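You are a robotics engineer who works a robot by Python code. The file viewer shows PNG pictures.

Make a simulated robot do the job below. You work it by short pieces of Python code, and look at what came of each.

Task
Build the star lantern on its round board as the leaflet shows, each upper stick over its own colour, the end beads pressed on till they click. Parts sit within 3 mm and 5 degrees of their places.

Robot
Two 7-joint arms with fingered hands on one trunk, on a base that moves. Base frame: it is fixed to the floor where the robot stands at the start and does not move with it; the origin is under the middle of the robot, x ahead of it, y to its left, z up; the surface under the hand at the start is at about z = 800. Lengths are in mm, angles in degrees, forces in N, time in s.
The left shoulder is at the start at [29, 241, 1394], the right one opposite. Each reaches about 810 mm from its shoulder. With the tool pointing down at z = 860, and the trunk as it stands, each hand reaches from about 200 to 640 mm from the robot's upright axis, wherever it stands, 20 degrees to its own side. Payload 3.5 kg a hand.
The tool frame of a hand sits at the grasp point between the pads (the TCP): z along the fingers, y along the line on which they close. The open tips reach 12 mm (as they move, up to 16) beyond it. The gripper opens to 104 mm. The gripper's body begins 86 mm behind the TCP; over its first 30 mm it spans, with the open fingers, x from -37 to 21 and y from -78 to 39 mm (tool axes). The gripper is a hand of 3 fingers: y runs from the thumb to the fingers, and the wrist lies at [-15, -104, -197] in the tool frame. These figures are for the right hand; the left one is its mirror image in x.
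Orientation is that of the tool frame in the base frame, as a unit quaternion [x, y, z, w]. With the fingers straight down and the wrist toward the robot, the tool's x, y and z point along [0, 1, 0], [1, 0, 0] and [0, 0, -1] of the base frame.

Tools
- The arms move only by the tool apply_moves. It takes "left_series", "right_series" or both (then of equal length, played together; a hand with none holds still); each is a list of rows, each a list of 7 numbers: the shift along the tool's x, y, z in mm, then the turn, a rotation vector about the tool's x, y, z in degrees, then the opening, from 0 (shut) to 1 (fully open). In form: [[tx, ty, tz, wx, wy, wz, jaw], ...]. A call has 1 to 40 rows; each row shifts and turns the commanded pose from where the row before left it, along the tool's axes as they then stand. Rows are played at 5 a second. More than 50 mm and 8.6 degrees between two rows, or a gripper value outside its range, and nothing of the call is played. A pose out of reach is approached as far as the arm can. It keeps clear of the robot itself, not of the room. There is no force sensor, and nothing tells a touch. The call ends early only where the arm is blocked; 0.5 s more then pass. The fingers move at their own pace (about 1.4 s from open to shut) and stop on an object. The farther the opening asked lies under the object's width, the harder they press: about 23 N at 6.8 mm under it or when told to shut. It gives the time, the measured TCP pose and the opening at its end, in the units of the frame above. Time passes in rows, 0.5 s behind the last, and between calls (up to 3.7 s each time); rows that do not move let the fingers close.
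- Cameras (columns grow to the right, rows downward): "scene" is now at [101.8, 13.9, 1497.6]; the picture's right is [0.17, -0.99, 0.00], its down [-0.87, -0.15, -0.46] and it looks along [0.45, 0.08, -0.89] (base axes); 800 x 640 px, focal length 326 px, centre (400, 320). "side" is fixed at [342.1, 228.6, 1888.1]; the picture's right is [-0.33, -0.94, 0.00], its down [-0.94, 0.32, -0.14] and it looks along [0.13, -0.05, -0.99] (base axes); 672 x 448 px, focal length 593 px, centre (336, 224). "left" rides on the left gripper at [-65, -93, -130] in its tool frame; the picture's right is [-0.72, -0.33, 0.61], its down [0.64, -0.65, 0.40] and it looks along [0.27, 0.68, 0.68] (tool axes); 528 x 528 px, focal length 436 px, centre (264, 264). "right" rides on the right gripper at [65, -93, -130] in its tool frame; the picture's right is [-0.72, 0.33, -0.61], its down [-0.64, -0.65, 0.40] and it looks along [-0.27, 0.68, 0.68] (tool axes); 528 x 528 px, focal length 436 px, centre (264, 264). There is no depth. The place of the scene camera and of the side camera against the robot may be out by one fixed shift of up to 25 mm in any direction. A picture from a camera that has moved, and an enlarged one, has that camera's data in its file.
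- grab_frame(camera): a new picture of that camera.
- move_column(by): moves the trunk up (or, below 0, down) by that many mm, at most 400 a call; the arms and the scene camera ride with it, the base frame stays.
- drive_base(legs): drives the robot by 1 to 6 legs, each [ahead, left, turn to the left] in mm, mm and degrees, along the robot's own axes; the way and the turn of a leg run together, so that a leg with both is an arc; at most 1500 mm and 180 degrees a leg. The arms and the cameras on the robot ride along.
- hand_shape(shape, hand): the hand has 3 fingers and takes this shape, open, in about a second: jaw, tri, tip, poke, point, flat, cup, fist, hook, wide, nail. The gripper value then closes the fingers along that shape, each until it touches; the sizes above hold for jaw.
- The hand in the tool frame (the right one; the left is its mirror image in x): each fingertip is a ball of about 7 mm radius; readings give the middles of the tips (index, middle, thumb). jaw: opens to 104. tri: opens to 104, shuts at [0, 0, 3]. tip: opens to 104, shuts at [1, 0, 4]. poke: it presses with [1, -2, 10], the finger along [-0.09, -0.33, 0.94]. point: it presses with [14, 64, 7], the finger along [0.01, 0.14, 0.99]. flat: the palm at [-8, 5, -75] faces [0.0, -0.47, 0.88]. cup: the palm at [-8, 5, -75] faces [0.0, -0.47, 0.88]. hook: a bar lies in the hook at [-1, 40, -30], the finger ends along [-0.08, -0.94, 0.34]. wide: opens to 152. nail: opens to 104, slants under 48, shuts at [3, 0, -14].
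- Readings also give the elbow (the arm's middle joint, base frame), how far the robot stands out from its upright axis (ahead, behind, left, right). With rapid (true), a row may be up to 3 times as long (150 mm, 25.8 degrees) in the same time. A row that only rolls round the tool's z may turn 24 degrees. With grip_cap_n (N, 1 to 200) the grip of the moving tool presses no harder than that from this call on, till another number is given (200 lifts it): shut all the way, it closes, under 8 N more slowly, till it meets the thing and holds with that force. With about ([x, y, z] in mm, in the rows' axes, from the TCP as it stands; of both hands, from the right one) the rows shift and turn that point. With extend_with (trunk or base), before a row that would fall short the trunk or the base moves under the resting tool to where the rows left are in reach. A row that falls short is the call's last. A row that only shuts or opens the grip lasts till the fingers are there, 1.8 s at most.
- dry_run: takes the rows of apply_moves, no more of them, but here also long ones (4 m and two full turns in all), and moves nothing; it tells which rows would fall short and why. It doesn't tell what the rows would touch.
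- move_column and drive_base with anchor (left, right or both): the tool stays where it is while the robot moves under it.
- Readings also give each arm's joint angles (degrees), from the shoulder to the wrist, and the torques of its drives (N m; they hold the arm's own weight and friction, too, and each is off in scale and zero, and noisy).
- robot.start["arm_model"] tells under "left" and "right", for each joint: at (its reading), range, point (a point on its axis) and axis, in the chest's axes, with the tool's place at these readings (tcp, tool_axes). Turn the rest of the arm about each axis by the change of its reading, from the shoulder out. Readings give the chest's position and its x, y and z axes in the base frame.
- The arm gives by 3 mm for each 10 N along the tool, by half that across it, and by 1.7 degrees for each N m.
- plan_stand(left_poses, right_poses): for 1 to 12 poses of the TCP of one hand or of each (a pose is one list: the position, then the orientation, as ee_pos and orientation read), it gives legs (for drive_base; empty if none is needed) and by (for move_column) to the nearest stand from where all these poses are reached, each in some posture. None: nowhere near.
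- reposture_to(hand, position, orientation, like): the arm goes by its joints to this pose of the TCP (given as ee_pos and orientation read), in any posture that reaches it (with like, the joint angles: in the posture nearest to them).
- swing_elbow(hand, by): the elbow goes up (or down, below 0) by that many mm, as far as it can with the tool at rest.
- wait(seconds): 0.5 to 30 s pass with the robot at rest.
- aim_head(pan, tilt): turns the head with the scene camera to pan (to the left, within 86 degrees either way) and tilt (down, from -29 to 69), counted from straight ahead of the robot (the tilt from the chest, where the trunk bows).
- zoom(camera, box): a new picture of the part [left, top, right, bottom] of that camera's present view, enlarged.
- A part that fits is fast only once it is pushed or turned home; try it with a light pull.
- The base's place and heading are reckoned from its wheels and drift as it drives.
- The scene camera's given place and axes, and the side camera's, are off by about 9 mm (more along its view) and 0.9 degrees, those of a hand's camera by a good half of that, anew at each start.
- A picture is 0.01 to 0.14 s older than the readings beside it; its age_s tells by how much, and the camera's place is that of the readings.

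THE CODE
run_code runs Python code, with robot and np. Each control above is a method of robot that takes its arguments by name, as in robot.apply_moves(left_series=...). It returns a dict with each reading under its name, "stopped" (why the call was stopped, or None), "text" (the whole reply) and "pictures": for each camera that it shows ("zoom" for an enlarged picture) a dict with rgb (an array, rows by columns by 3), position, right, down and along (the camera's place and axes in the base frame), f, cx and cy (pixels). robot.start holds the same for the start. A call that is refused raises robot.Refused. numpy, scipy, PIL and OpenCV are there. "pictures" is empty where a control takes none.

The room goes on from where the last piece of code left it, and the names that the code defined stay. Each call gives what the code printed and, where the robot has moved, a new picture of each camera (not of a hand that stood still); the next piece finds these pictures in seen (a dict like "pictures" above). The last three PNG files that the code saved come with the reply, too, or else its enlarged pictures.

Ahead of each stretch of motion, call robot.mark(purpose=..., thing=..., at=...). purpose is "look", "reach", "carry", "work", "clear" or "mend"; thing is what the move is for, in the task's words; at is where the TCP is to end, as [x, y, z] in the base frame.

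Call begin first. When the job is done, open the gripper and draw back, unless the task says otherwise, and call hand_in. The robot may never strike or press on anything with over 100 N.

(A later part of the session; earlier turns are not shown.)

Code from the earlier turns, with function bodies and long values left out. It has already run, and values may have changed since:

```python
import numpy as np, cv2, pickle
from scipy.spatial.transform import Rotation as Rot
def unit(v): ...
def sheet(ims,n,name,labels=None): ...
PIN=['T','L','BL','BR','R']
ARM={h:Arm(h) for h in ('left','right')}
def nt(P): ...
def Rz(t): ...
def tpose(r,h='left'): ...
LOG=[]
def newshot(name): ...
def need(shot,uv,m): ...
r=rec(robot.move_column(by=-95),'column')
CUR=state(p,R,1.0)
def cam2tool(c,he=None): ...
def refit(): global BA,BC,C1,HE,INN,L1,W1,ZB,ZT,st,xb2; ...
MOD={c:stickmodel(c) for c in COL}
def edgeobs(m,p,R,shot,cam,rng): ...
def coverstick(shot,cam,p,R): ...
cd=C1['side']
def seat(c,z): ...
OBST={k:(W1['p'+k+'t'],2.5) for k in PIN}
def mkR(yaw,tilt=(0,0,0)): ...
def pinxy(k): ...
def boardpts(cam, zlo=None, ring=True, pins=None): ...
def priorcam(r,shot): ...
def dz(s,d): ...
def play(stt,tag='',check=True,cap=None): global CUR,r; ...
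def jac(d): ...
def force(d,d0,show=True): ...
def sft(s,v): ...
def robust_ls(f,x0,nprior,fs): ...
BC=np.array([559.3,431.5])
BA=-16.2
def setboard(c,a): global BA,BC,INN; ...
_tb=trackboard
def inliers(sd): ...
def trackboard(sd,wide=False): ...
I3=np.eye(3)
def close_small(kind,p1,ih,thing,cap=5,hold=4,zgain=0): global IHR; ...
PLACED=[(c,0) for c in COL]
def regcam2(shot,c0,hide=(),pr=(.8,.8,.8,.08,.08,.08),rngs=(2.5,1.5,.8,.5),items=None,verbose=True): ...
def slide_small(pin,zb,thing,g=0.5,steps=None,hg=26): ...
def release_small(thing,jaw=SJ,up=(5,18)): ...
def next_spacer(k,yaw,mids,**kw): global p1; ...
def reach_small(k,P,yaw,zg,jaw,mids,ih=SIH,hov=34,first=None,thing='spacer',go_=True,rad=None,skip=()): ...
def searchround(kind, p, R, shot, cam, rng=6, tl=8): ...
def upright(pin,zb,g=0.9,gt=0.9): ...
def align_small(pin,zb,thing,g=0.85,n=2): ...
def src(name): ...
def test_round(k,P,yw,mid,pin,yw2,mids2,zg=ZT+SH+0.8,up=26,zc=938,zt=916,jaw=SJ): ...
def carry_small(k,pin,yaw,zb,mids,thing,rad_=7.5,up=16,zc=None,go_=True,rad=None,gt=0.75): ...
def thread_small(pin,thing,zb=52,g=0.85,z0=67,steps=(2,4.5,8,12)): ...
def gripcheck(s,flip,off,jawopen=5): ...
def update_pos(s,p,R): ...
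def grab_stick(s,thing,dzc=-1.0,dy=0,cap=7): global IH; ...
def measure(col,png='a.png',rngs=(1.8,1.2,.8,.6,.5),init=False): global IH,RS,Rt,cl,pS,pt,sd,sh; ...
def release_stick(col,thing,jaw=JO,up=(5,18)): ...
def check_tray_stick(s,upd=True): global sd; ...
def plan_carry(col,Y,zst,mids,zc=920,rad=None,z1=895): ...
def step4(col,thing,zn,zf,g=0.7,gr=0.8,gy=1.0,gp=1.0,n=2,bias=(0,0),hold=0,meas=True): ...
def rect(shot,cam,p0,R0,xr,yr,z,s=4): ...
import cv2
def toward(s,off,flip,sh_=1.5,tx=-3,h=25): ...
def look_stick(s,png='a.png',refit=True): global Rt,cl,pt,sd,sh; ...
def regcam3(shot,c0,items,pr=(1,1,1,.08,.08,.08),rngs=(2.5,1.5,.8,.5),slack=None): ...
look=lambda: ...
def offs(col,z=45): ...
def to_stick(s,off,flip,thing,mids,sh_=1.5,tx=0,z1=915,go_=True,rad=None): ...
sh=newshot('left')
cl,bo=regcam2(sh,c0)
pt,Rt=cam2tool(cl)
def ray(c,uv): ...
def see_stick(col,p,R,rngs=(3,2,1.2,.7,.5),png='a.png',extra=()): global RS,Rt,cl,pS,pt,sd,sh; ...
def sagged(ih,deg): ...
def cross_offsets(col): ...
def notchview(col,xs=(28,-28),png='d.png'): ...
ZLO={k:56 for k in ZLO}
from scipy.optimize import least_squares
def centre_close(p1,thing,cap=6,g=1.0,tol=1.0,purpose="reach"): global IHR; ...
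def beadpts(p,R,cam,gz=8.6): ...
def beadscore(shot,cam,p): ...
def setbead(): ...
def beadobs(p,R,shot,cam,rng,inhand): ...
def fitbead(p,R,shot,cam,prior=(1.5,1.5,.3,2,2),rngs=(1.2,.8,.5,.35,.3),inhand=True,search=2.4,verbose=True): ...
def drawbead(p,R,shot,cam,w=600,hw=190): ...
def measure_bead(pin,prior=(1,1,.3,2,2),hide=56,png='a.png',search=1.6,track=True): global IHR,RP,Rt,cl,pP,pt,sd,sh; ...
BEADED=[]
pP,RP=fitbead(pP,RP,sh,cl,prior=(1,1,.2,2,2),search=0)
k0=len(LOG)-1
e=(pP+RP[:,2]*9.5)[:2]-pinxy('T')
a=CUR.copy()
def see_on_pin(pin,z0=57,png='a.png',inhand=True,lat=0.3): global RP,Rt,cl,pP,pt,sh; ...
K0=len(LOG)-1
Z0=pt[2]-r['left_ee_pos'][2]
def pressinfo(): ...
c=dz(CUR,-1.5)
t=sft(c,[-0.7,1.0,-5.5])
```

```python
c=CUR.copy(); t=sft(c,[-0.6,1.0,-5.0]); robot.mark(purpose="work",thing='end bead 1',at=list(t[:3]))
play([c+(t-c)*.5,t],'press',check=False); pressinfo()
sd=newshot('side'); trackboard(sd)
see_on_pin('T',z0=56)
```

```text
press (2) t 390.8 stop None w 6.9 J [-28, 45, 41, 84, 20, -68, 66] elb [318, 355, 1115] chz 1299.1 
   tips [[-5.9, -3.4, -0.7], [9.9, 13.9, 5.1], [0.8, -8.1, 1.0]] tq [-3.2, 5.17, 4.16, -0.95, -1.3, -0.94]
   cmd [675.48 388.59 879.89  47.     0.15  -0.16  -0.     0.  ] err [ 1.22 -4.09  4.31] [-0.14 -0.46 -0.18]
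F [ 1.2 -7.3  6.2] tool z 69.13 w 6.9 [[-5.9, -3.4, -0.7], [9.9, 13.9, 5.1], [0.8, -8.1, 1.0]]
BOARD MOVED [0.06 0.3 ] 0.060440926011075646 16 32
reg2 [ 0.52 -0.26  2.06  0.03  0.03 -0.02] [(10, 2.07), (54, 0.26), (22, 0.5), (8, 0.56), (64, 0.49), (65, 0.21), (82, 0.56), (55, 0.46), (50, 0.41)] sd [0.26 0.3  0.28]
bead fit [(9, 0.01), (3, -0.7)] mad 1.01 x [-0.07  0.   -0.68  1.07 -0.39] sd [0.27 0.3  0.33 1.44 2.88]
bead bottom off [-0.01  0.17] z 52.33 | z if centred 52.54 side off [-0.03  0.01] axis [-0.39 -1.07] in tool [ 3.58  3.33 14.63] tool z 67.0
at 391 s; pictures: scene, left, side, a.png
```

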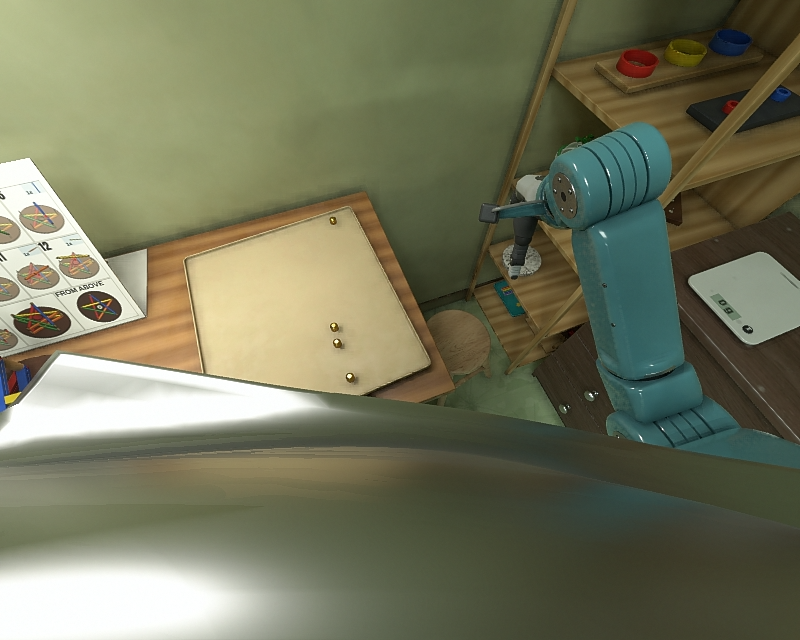

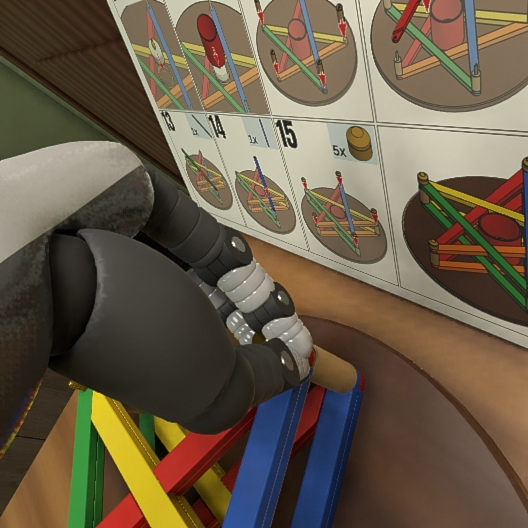

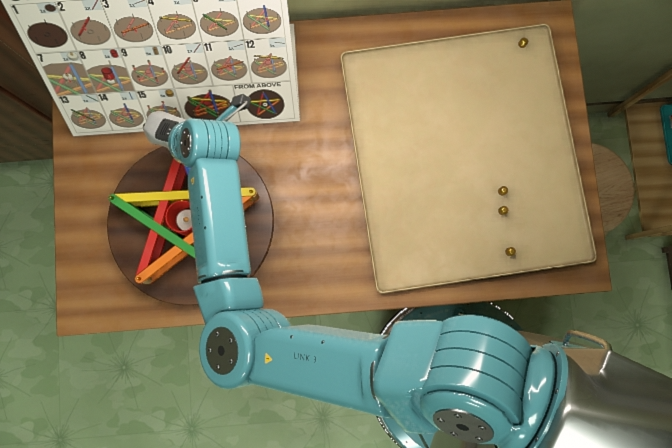

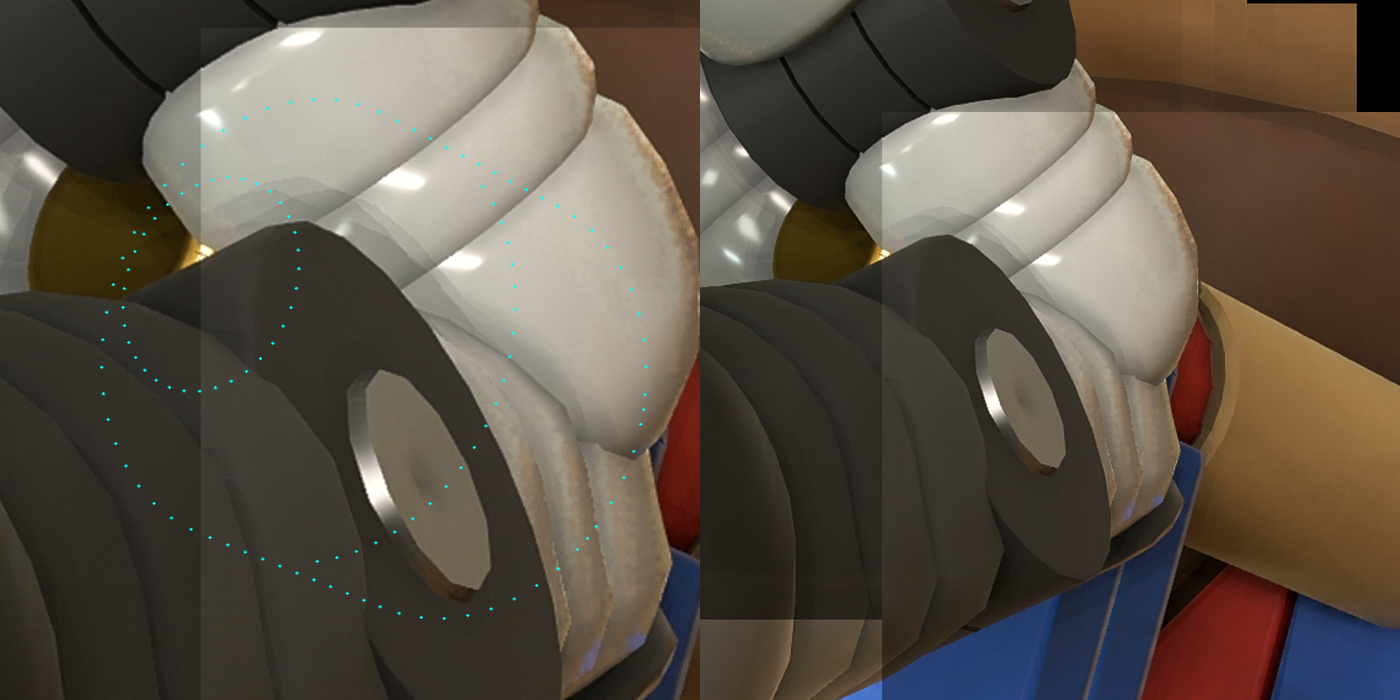

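```python
b=CUR.copy(); rows=[]
for x,y,z,j in [(676.7,385.5,887.5,0.12),(676.7,386.3,889.5,0.23),(676.7,386.3,896,0.23),(676.9,385.6,902,0.2),(676.9,385.6,902,0.0)]:
    s=b.copy(); s[:3]=x,y,z; s[7]=j; rows.append(s)
robot.mark(purpose="mend",thing='end bead 1',at=list(rows[-1][:3])); play(rows,'over the bead',check=False); pressinfo()
sd=newshot('side'); trackboard(sd)
see_on_pin('T',z0=57)
```

```text
over the bead (5) t 393.4 stop None w 3.1 J [-29, 45, 44, 86, 21, -71, 66] elb [316, 359, 1121] chz 1299.6 
   tips [[-5.9, 4.8, 4.5], [10.9, 13.5, 4.7], [0.8, -5.1, 2.3]] tq [-0.33, 7.56, 4.72, 2.92, -0.09, 0.32]
   cmd [676.9  385.6  902.    47.     0.15  -0.16  -0.     0.  ] err [-0.7  0.9 -1.6] [ 0.09 -0.18 -0.18]
F [0.4 1.1 1. ] tool z 85.33 w 3.1 [[-5.9, 4.8, 4.5], [10.9, 13.5, 4.7], [0.8, -5.1, 2.3]]
BOARD MOVED [-0.16 -0.89] 0.08791407006067686 11 18
reg2 [ 1.32  0.43 -1.32  0.09  0.21  0.19] [(13, 0.22), (18, 0.56), (35, 0.82), (1, 2.24), (22, 0.37), (31, 0.44), (78, 0.65), (24, 0.4)] sd [0.29 0.32 0.32]
bead fit [(4, 1.23), (4, 0.64)] mad 1.71 x [-0.3   0.1   2.34  2.27  2.88] sd [0.28 0.3  0.59 1.92 2.36]
bead bottom off [-0.76  0.46] z 60.36 | z if centred 60.81 side off [-0.81  0.13] axis [ 2.88 -2.27] in tool [ 4.48  4.35 24.5 ] tool z 84.92
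at 393 s; pictures: scene, left, side, a.png
```

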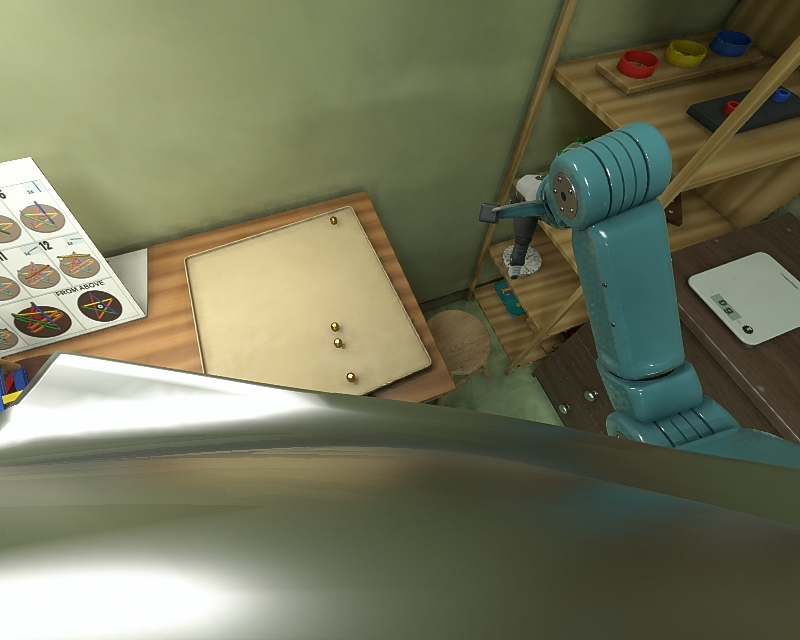

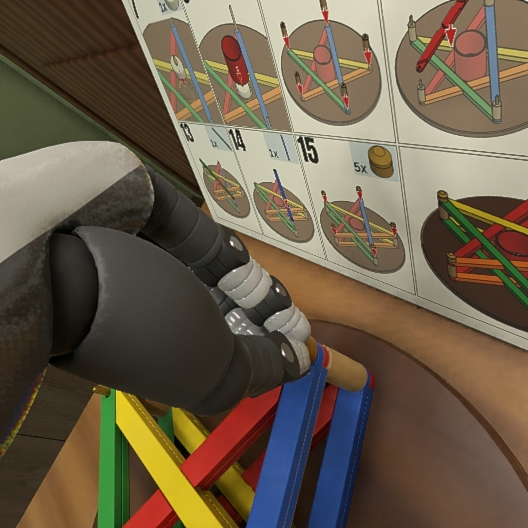

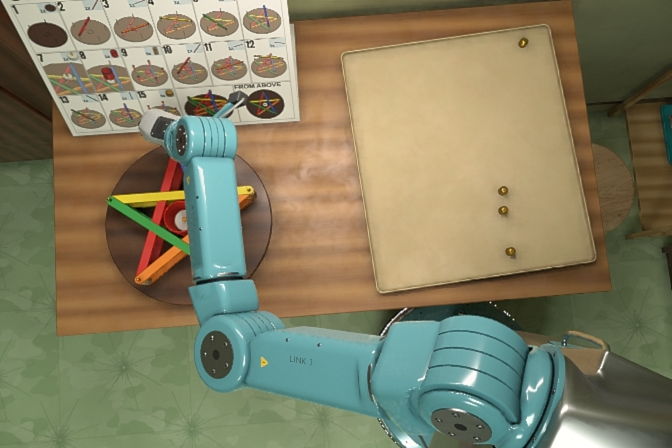

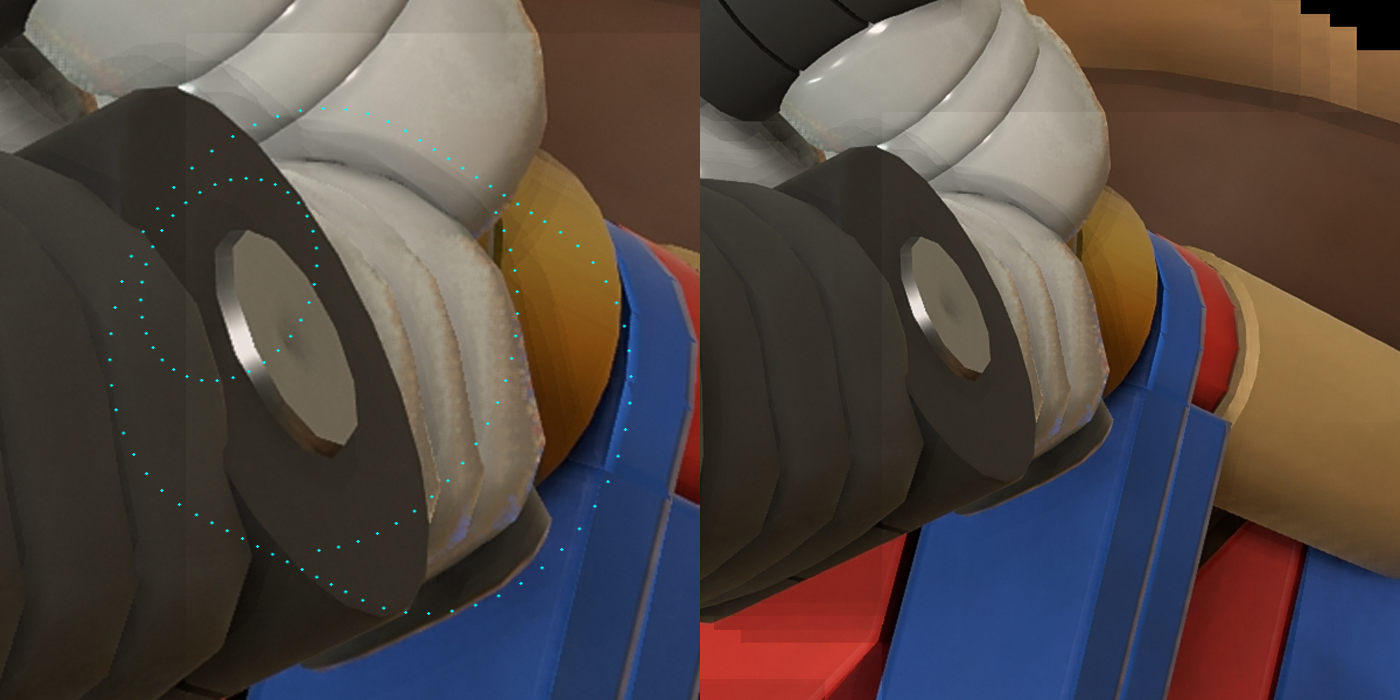

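```python
def starfit(sd,start=(0,0,0),rngs=(3,2,1.2,.7,.5),apply=True,verbose=True):
    B0,A0=BC.copy(),BA; x=np.array(start,float)
    for c in 'ROYGB': coverstick(sd,cd,*seat(c,ZB+45))
    def sp(k,z,x):
        p,R=seat(k,ZB+z); Q=Rz(np.radians(np.array(x[2]))); o=np.r_[B0,0]; return Q@(p-o)+o+[x[0],x[1],0],Q@R
    items=[(k,z) for k,z in PLACED if z>20]
    for rng in rngs:
        E=[edgeobs(MOD[k],*sp(k,z,x),sd,cd,rng) for k,z in items]
        def f(y):
            o=[]
            for (k,z),(ix,u,n,s) in zip(items,E):
                p,R=sp(k,z,y)
                if len(ix): o.append(((cd.proj(p+MOD[k]['P'][ix]@R.T)-u)*n).sum(1)/s/2.5)
            return np.concatenate(o+[y/[50,50,50]])
        s=robust_ls(f,x,3,max(.7,1.4*rng)); x=s.x
    if verbose: print('star fit',x.round(2),[len(e[0]) for e in E],'med',np.median(np.abs(s.fun[:-3])).round(2))
    if apply: setboard(B0+x[:2],A0+x[2])
    return x
BC_old=np.array([557.39,426.90]); BA_old=BA-0.148
print(PLACED)
setboard(BC_old,BA_old)
for st in [(0,2,0),(0,4,0),(1,3,0.5)]: x=starfit(sd,st,apply=False)
setboard(BC_old+x[:2],BA_old+x[2]); print(BC,BA,inliers(sd)); 
B1,A1=BC.copy(),BA; _tb(sd); print(inliers(sd)); print({k:pinxy(k).round(1) for k in PIN})
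P,D,L=boardpts(cd,ZLO,False); ims=[]
for k in PIN: c=cd.proj(np.r_[pinxy(k),ZB+58]); need(sd,c,60); ims.append(sd.crop(c,55,3,cd.proj(P)))
sheet(ims,5,'a.png',PIN)
```

```text
[('R', 0), ('O', 0), ('Y', 0), ('G', 0), ('B', 0), ('R', 45), ('O', 45), ('Y', 45), ('G', 45), ('B', 45)]
star fit [1.24 3.72 1.5 ] [151, 114, 134, 137, 6] med 0.66
star fit [1.23 3.72 1.49] [151, 114, 133, 138, 6] med 0.66
star fit [1.22 3.73 1.49] [151, 115, 133, 136, 6] med 0.67
[558.61 430.63] -15.768331093857016 8
board [558.53 430.05] -15.65 moved [-0.08 -0.59  0.12] inl 36 of 39 med 0.059
36
{'T': array([678.9, 396.3]), 'L': array([627.8, 534.1]), 'BL': array([481. , 528.1]), 'BR': array([441.3, 386.6]), 'R': array([563.7, 305.2])}
at 393 s; pictures: a.png
```

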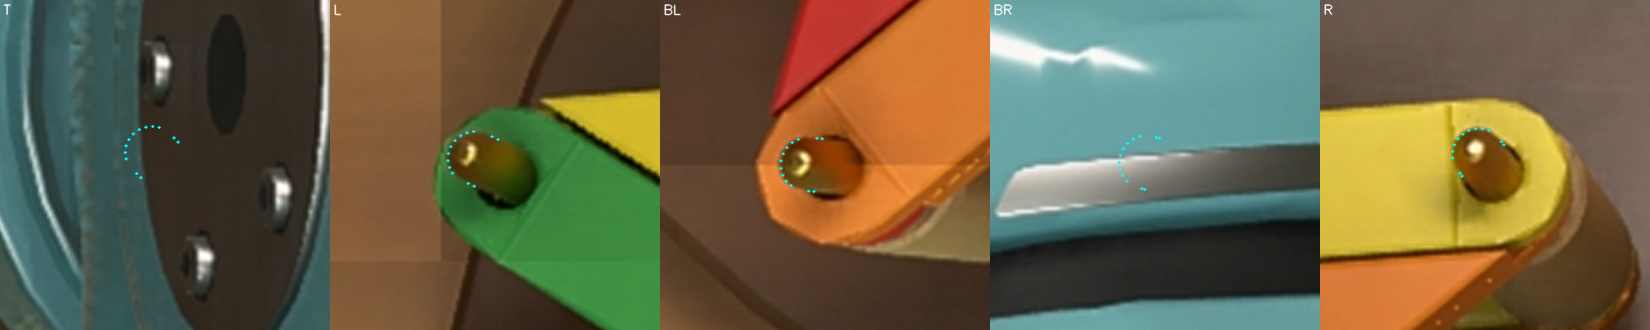

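```python
def upd_obst():
    for k in PIN: OBST[k]=(np.r_[pinxy(k),ZB+(74 if k in BEADED else 66)],8 if k in BEADED else 2.5)
    OBST['shade']=(np.r_[BC,ZB+62],27.5)
upd_obst()
see_on_pin('T',z0=57,inhand=False)
for i,L in enumerate(LOG):
    if L['left_width']<4 : print(i,L['tag'],L['left_width'],L['left_fingertips'],np.round(np.array(L['left_ee_pos'])-L['cmd'][:3],1) if 'cmd' in L else '')
```

```text
reg2 [ 0.06  0.7   1.78 -0.02 -0.07 -0.03] [(13, 1.76), (52, 0.35), (39, 0.36), (5, 0.44), (70, 0.43), (90, 0.26), (98, 0.5), (63, 0.18), (71, 0.37)] sd [0.27 0.29 0.27]
bead fit [(17, 0.04), (1, 0.08)] mad 0.1 x [0.07 0.   0.88 0.93 0.11] sd [0.16 0.29 0.43 1.12 1.61]
bead bottom off [0.05 0.15] z 56.88 | z if centred 57.08 side off [ 0.03 -0.  ] axis [ 0.11 -0.93] in tool [ 4.11  8.69 26.88] tool z 83.82
36 press high end (9) 0.0 [[-7.9, 3.1, 3.2], [9.9, 0.1, 1.6], [0.5, -5.0, 2.6]] [ 3.1 -3.   9. ]
37 push along (4) 0.0 [[-6.0, 3.6, 4.3], [10.7, -2.9, 1.0], [-0.7, -3.6, 1.8]] [ 2.2 -2.4  6.8]
44 press+rock (8) 2.1 [[-7.9, 3.5, 4.2], [10.9, 3.0, 0.8], [-0.3, -3.2, 0.1]] [-1.7 -0.9 -0.4]
45 unhook (9) 0.0 [[-6.4, 4.6, 3.5], [10.6, 1.3, 2.9], [0.8, -0.2, 0.6]] [-0.6 -0.1  0.5]
46 press top (9) 0.0 [[-6.4, 4.6, 3.5], [10.5, 2.3, 2.0], [0.8, -0.2, 0.6]] [ 1.6 -0.3 -0.2]
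47 ease in (12) 0.0 [[-5.6, 2.9, 2.5], [11.3, 1.7, 2.5], [2.4, -0.3, 0.9]] [ 1.1 -1.2  6.4]
48 draw in (7) 0.0 [[-5.6, 2.9, 2.5], [11.3, 1.7, 2.5], [2.4, -0.3, 0.9]] [ 0.1 -2.4  2.9]
60 to high end (11) 0.0 [[-5.8, 4.5, 4.6], [11.2, 1.4, 3.3], [0.3, -6.4, 3.2]] [ 0.   2.  -0.9]
61 press top (6) 0.0 [[-8.2, 3.8, 4.7], [10.7, -0.6, 1.5], [0.0, -2.1, 0.7]] [-0.4 -0.4 -1.6]
62 ease in (14) 0.0 [[-8.4, 3.0, 4.5], [11.6, -2.3, 1.7], [0.7, -1.3, 0.9]] [ 0.1 -1.   9.4]
100 close (3) 2.3 [[-6.0, 5.0, 3.6], [10.8, 8.5, 4.9], [-0.8, -11.8, 3.3]] [-1.9 -0.6  0.8]
101 carryS2 (15) 1.6 [[-6.0, 5.0, 3.6], [11.8, 9.0, 5.1], [0.2, -11.0, 2.7]] [-1.7  0.3  0.4]
102 align (3) 1.6 [[-6.0, 5.0, 3.6], [10.9, 9.4, 4.5], [0.2, -11.0, 2.7]] [-2.8 -1.1  0.4]
103 slide (5) 1.6 [[-6.0, 5.0, 3.6], [10.9, 9.4, 4.5], [0.2, -11.0, 2.7]] [-1.4 -0.3 -0.4]
104 slide (8) 1.6 [[-6.0, 5.0, 3.6], [10.9, 9.4, 4.5], [0.2, -11.0, 2.7]] [-0.  -0.5 -1.4]
115 carryS4 (18) 3.9 [[-6.1, 6.9, 4.1], [12.4, 10.0, 4.0], [0.3, -11.0, 2.7]] [ 1.   1.6 -2.1]
121 carryS5 (13) 3.2 [[-6.5, 4.9, 2.7], [10.9, 10.5, 3.5], [-0.9, -9.1, 2.9]] [-0.3  0.8 -1.2]
122 align (2) 3.2 [[-6.5, 4.9, 2.7], [10.9, 10.5, 3.5], [-0.9, -9.1, 2.9]] [-1.8 -0.8 -1.5]
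124 slide (8) 3.6 [[-6.5, 4.9, 2.7], [10.8, 12.1, 5.1], [0.0, -10.2, 2.5]] [-0.4 -1.3 -3.1]
163 carryG1 (15) 0.1 [[-5.7, 5.2, 3.9], [10.8, 4.5, 2.5], [-0.2, -5.0, 3.3]] [-0.2 -1.8 -2.9]
202 over the bead (5) 3.1 [[-5.9, 4.8, 4.5], [10.9, 13.5, 4.7], [0.8, -5.1, 2.3]] [-0.7  0.9 -1.6]
at 393 s; pictures: a.png
```

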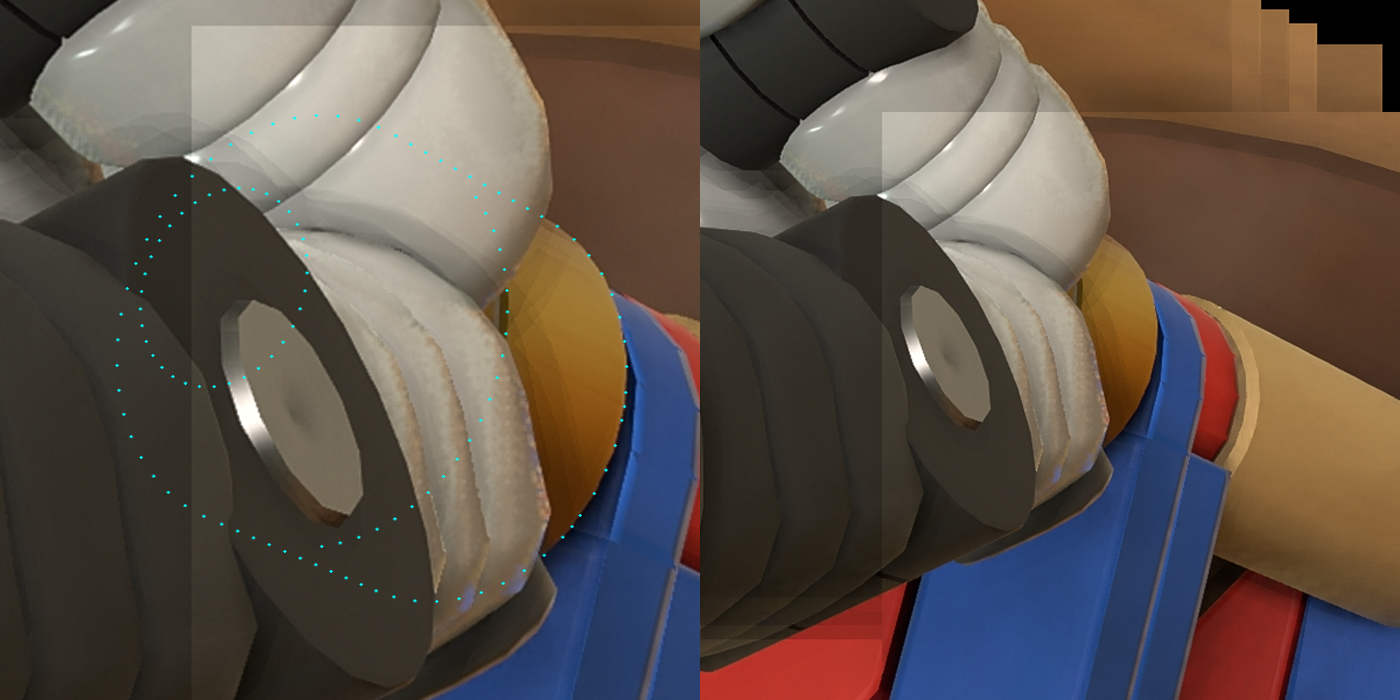

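```python
NEST=np.array([2.1,4.2])
d=Rt.T@(pP-pt); t=sft(CUR,Rt@np.r_[(d[:2]-NEST),0]); t[7]=0.1; m=(CUR+t)/2; m[7]=0.1; c=t.copy(); c[7]=0
robot.mark(purpose="work",thing='end bead 1',at=list(t[:3])); play([m,t,c,c],'nest',check=False,cap=8)
K0=len(LOG)-1; see_on_pin('T',z0=57,inhand=False); Z0=pt[2]-r['left_ee_pos'][2]
def nestc():
    tips=np.array(r['left_fingertips']); s=least_squares(lambda x:np.linalg.norm(tips[:,:2]-x[:2],axis=1)-x[2],[2,2,9]); return s.x
print(nestc())
```

```text
nest (4) t 395.2 stop None w 0.0 J [-29, 45, 44, 85, 21, -71, 65] elb [319, 360, 1121] chz 1299.6 
   tips [[-6.4, 4.2, 3.4], [11.1, 4.4, 2.7], [0.5, -3.7, 2.9]] tq [-0.04, 7.85, 5.37, 2.75, -0.48, 0.47]
   cmd [678.47 390.26 901.97  47.     0.15  -0.16  -0.     0.  ] err [ 0.73  0.64 -1.67] [ 0.09 -0.18 -0.18]
reg2 [-0.38  0.66  1.29  0.01 -0.05 -0.  ] [(13, 1.31), (51, 0.33), (53, 0.39), (11, 0.62), (65, 0.5), (94, 0.22), (101, 0.44), (70, 0.22), (65, 0.45)] sd [0.27 0.29 0.26]
bead fit [(23, -0.49), (8, 1.57)] mad 0.53 x [-0. -0.  0.  0.  0.] sd [0.13 0.29 0.45 1.48 1.3 ]
bead bottom off [0. 0.] z 57.0 | z if centred 57.0 side off [0. 0.] axis [0. 0.] in tool [ 3.07  3.75 27.32] tool z 84.35
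[2.34 4.87 8.77]
at 395 s; pictures: scene, left, side, a.png
```

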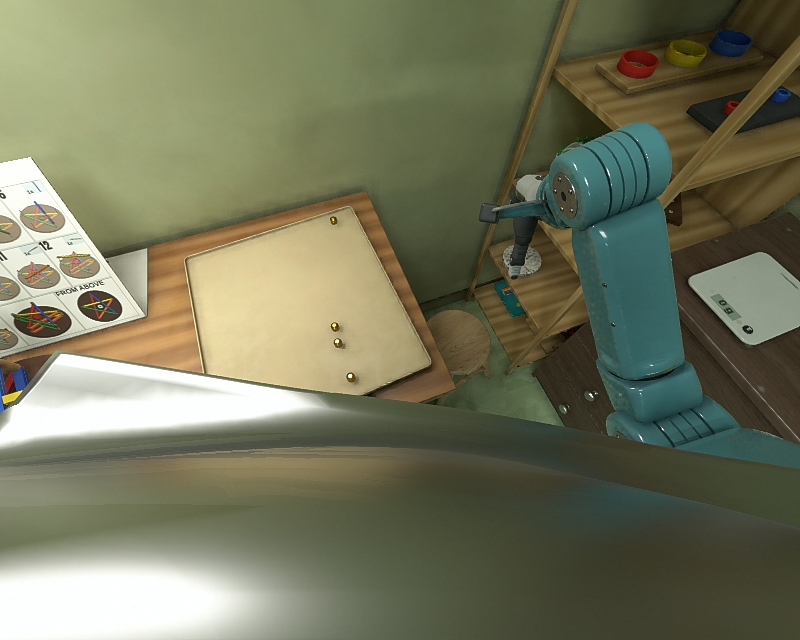

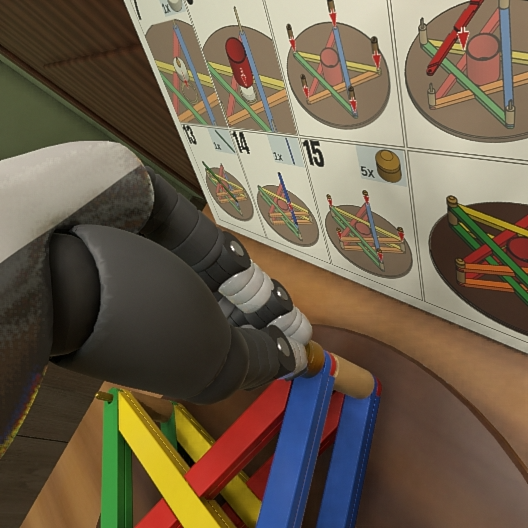

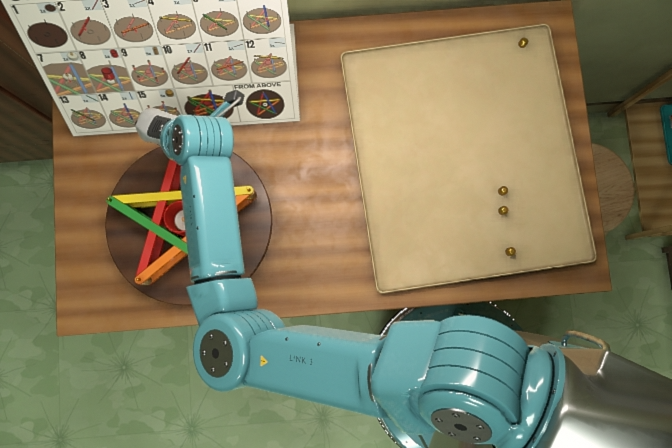

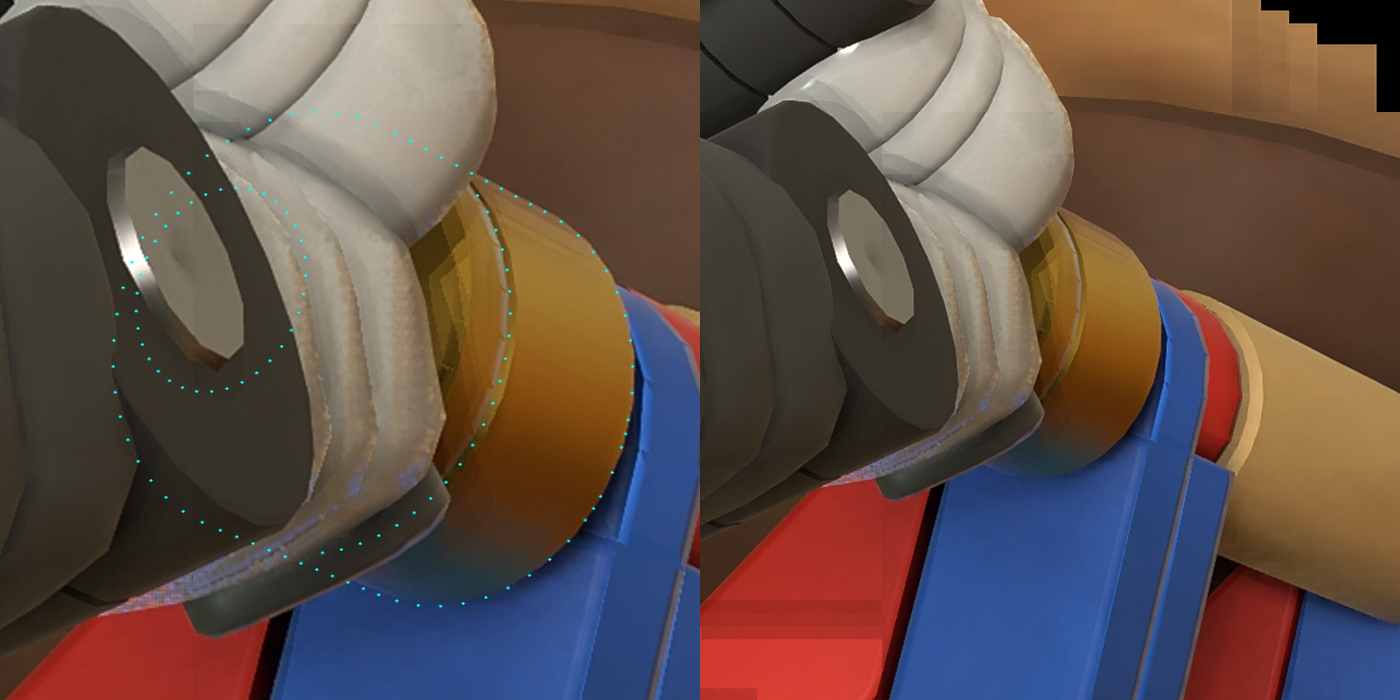

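```python
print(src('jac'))
def err6(L):
    p,R=tpose(L); c=L['cmd']; return np.r_[p-c[:3],Rot.from_matrix(R@mkR(c[3],c[4:7]).T).as_rotvec()]
print(jac(LOG[-1]).round(3))
```

```text
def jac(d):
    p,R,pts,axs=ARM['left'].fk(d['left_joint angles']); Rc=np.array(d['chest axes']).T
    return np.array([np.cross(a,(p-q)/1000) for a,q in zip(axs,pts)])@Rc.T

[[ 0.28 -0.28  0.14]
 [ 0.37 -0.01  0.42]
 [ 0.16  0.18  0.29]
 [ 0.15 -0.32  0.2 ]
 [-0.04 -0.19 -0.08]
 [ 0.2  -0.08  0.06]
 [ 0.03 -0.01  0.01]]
at 395 s; pictures: none, as the robot has not moved
```

```python
from scipy.optimize import nnls
def jac6(d):
    p,R,pts,axs=ARM['left'].fk(d['left_joint angles']); Rc=np.array(d['chest axes']).T
    return np.c_[np.array([np.cross(a,(p-q)/1000) for a,q in zip(axs,pts)])@Rc.T,np.array(axs)@Rc.T]
A=[];Y=[];n=0
for i in range(1,len(LOG)):
    a,b=LOG[i-1],LOG[i]
    if 'cmd' not in a or 'cmd' not in b or np.linalg.norm(a['cmd'][:3]-b['cmd'][:3])>30 or abs(a['cmd'][3]-b['cmd'][3])>5: continue
    F=force(b,a,show=False)
    if np.linalg.norm(F)<4: continue
    J=jac6(b); tau=J[:,:3]@F; w=np.array([1,1,1,250/1000*1000,250,250]); de=err6(b)-err6(a)
    A.append((J*[1000,1000,1000,1,1,1]).T*tau*w[:,None]); Y.append(de*w); n+=1
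A=np.concatenate(A);Y=np.concatenate(Y); lam=300; c0=0.0025
cj,_=nnls(np.r_[A,lam*np.eye(7)],np.r_[Y,lam*np.full(7,c0)]); print(n,cj.round(4),'rms',np.std(Y).round(2),np.std(A@cj-Y).round(2))
def comp(d): J=jac6(d)[:,:3]; return J.T@np.diag(cj)@J*1000
print(comp(LOG[-1]).round(2))
for i in range(len(LOG)-12,len(LOG)):
    F=force(LOG[i],LOG[192],show=False); print(i,LOG[i]['tag'],F.round(1),err6(LOG[i])[:3].round(1),(comp(LOG[i])@F).round(1))
```

```text
24 [0.   0.   0.   0.   0.   0.   0.01] rms 1.97 1.25
[[ 0.22 -0.1   0.28]
 [-0.1   0.38 -0.08]
 [ 0.28 -0.08  0.4 ]]
192 centre (1) [0. 0. 0.] [-0.7 -2.4 -2.1] [0. 0. 0.]
193 close (3) [-2.3  0.1  3.7] [-0.8 -1.7 -1.1] [-0.1 -0.6  0.4]
194 carryD1 (15) [-3.2 -0.3 -7.8] [ 0.1  1.1 -4. ] [-2.9  0.9 -3.9]
195 align (2) [-2.2  0.  -8.7] [ 0.1  0.9 -2.7] [-2.9  0.9 -4. ]
196 thread (5) [-3.6 -0.2 -0.8] [ 1.1 -0.5  1.1] [-1.   0.3 -1.3]
197 upright (2) [-3.7 -0.4 -6.8] [ 0.3  0.7 -3.5] [-2.8  0.7 -3.7]
198 loosen (2) [-1.9  0.2 -8.7] [-0.1  0.2 -3.2] [-2.9  0.9 -3.9]
199 grip (3) [-2.3 -0.2 -7.1] [ 0.   1.1 -2.2] [-2.5  0.7 -3.4]
200 press (3) [-1.1 -1.6 -2.7] [ 0.6 -1.9  2.2] [-0.8 -0.3 -1.2]
201 press (2) [-0.7 -7.3 -2.3] [ 1.2 -4.1  4.3] [-0.1 -2.6 -0.5]
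202 over the bead (5) [-1.4  1.3 -7.7] [-0.7  0.9 -1.6] [-2.6  1.2 -3.5]
203 nest (4) [-2.5 -0.2 -8.2] [ 0.7  0.6 -1.7] [-2.8  0.8 -3.9]
at 395 s; pictures: none, as the robot has not moved
```

```python
CV=np.array([0.2,-0.12,0.45]); c0_=sft(CUR,[-0.5,0.5,-3.3]); robot.mark(purpose="work",thing='end bead 1',at=list(dz(c0_,-2)[:3]))
play([c0_]+[sft(c0_,-CV*F) for F in (4,8,12)],'press',check=False); pressinfo()
sd=newshot('side'); trackboard(sd); see_on_pin('T',z0=56,inhand=False)
```

```text
press (4) t 396.2 stop None w 0.0 J [-30, 46, 44, 85, 21, -69, 66] elb [318, 359, 1124] chz 1299.2 
   tips [[-6.4, 4.2, 3.4], [11.1, 4.4, 2.7], [0.7, -3.1, 1.9]] tq [-2.22, 4.16, 2.03, 1.08, 0.45, -1.04]
   cmd [675.57 392.2  893.27  47.     0.15  -0.16  -0.     0.  ] err [ 1.23 -1.2   3.83] [-0.33 -0.63 -0.08]
F [6.1 1.3 5.3] tool z 81.15 w 0.0 [[-6.4, 4.2, 3.4], [11.1, 4.4, 2.7], [0.7, -3.1, 1.9]]
board still 37 36 [0.02 0.02]
reg2 [-0.17  0.16  0.98  0.   -0.1  -0.04] [(13, 1.2), (51, 0.39), (51, 0.39), (10, 0.57), (65, 0.46), (92, 0.2), (103, 0.43), (72, 0.2), (65, 0.43)] sd [0.26 0.29 0.26]
bead fit [(21, -0.01), (10, -0.02)] mad 0.23 x [-0.12  0.02  0.2  -2.99 -0.03] sd [0.1  0.29 0.42 0.48 0.76]
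bead bottom off [-0.11 -0.45] z 57.21 | z if centred 56.59 side off [-0.03  0.01] axis [-0.03  2.99] in tool [ 2.61  3.4  25.12] tool z 82.35
at 396 s; pictures: scene, side, a.png
```

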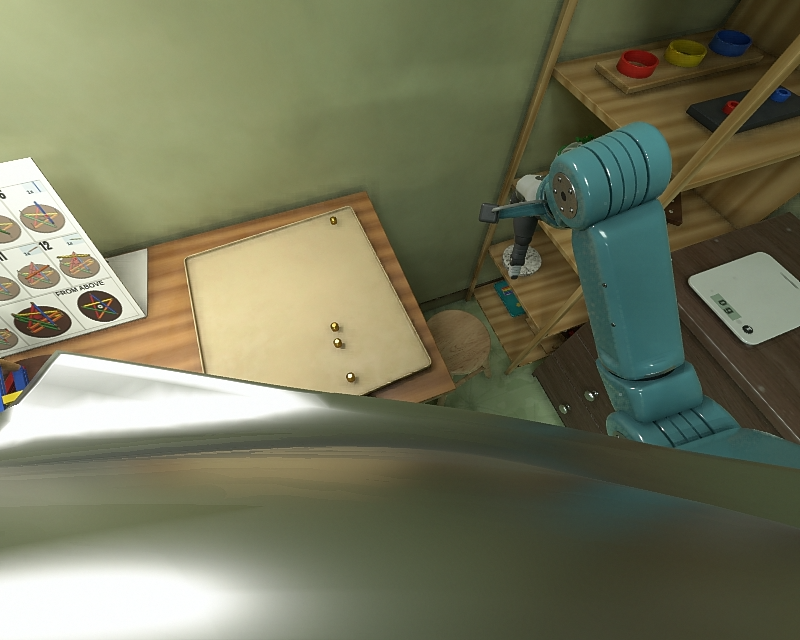

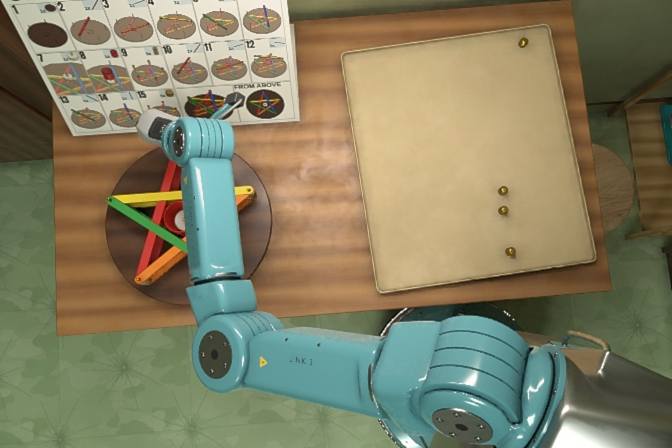

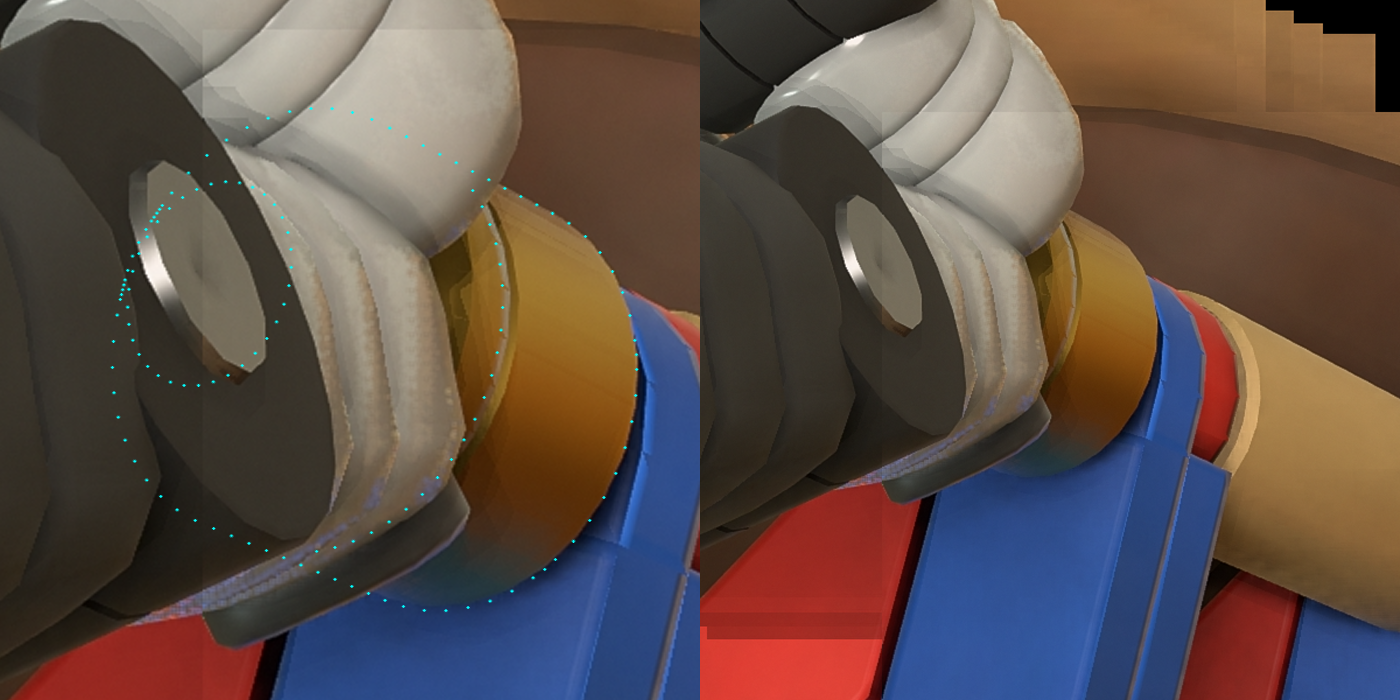

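```python
print(pt-CUR[:3])
c=CUR.copy(); t=sft(c,[1.0,1.6,-6]); robot.mark(purpose="work",thing='end bead 1',at=list(dz(c0_,-2)[:3]))
play([c+(t-c)*.5,t],'press',check=False); pressinfo()
sd=newshot('side'); trackboard(sd); see_on_pin('T',z0=56,inhand=False); print(pt-CUR[:3])
```

```text
[ 2.52 -0.47  3.93]
press (2) t 396.9 stop None w 0.0 J [-30, 46, 43, 84, 21, -68, 66] elb [321, 362, 1118] chz 1299.6 
   tips [[-6.0, 3.5, 4.1], [11.0, 2.5, 1.7], [1.0, -3.4, 2.4]] tq [-2.55, 2.5, -0.59, -1.4, 0.93, -1.21]
   cmd [676.57 393.8  887.27  47.     0.15  -0.16  -0.     0.  ] err [ 2.13 -2.5  10.23] [-0.63 -0.76  0.18]
F [ 3.3  0.1 14.7] tool z 81.55 w 0.0 [[-6.0, 3.5, 4.1], [11.0, 2.5, 1.7], [1.0, -3.4, 2.4]]
board still 35 35 [0.02 0.02]
reg2 [-0.48  0.59  1.38 -0.   -0.12 -0.04] [(13, 1.23), (51, 0.31), (51, 0.38), (12, 0.6), (63, 0.52), (93, 0.18), (100, 0.42), (70, 0.19), (64, 0.43)] sd [0.26 0.28 0.26]
bead fit [(22, -0.48), (9, 1.71)] mad 0.65 x [-0. -0.  0.  0.  0.] sd [0.14 0.29 0.43 1.18 1.31]
bead bottom off [0. 0.] z 57.0 | z if centred 57.0 side off [0. 0.] axis [0. 0.] in tool [ 3.13  2.12 24.5 ] tool z 81.52
[ 2.74 -1.06  9.11]
at 397 s; pictures: scene, side, a.png
```

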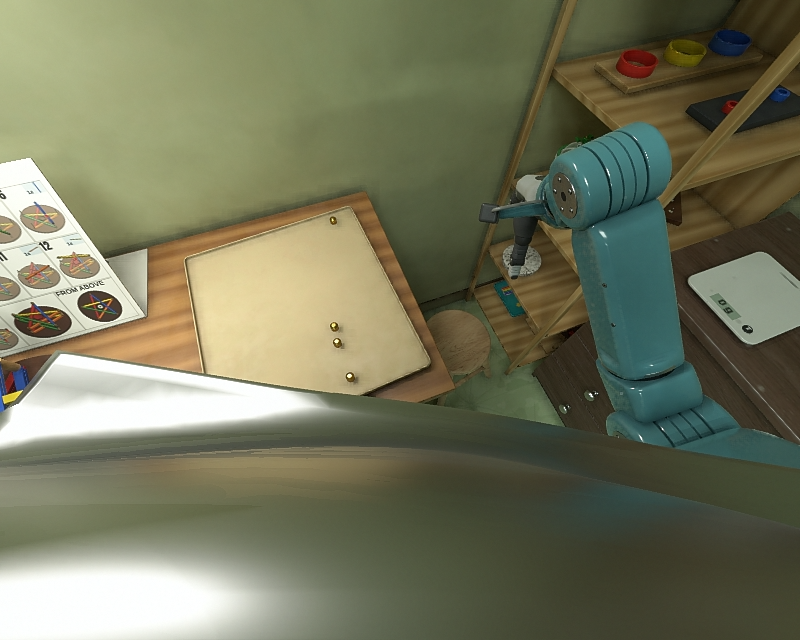

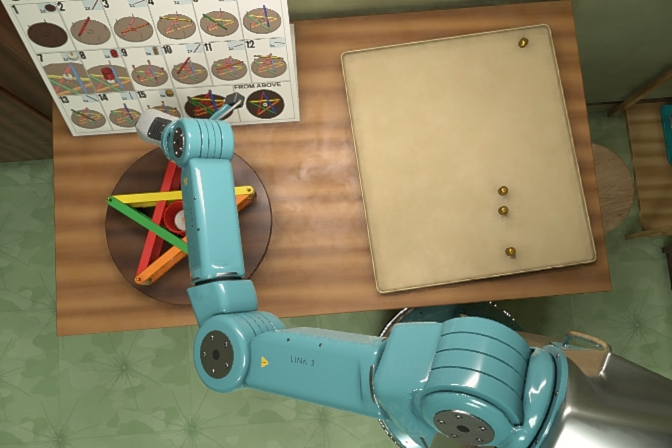

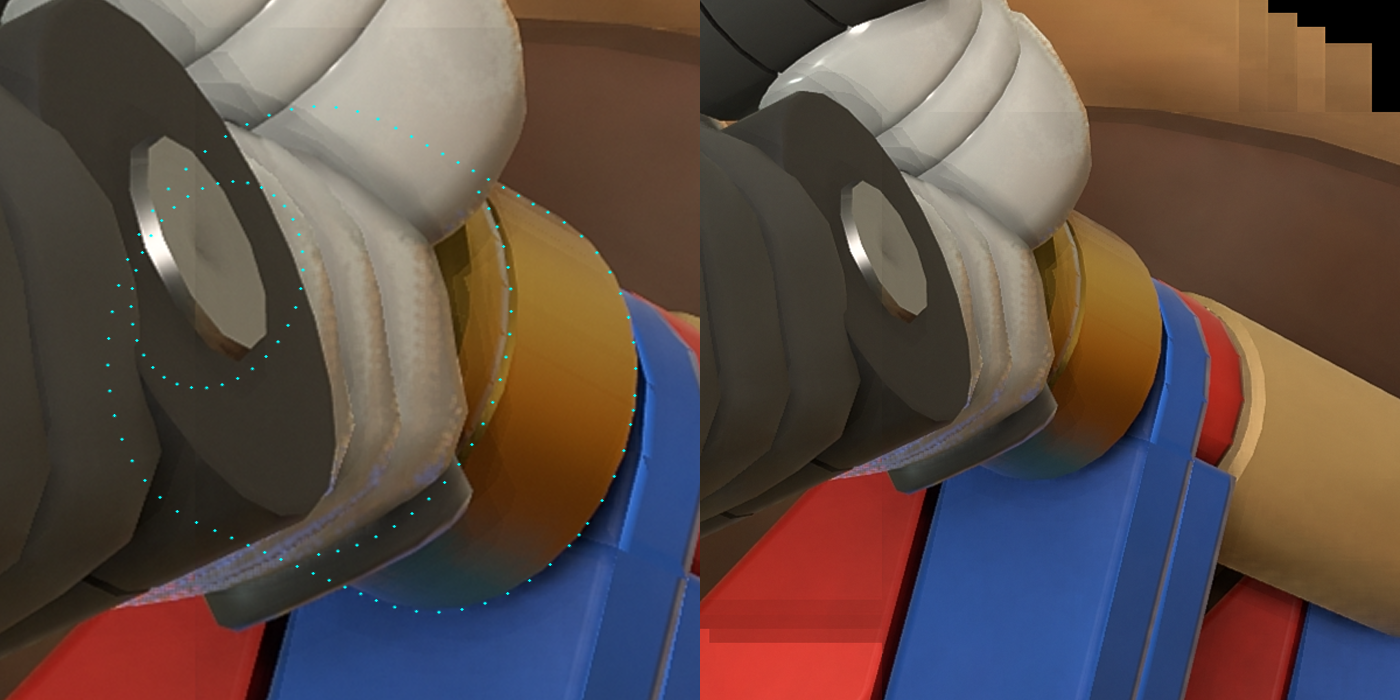

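```python
z1=robot.zoom(camera='left',box=[420,170,528,290])['pictures']['zoom']['rgb']
z2=robot.zoom(camera='left',box=[320,125,425,275])['pictures']['zoom']['rgb']
print(z1.shape,z2.shape)
sheet([cv2.resize(z,None,fx=1.6,fy=1.6,interpolation=cv2.INTER_CUBIC) for z in (z1,z2)],2,'a.png')
```

```text
(528, 528, 3) (528, 528, 3)
at 397 s; pictures: a.png
```

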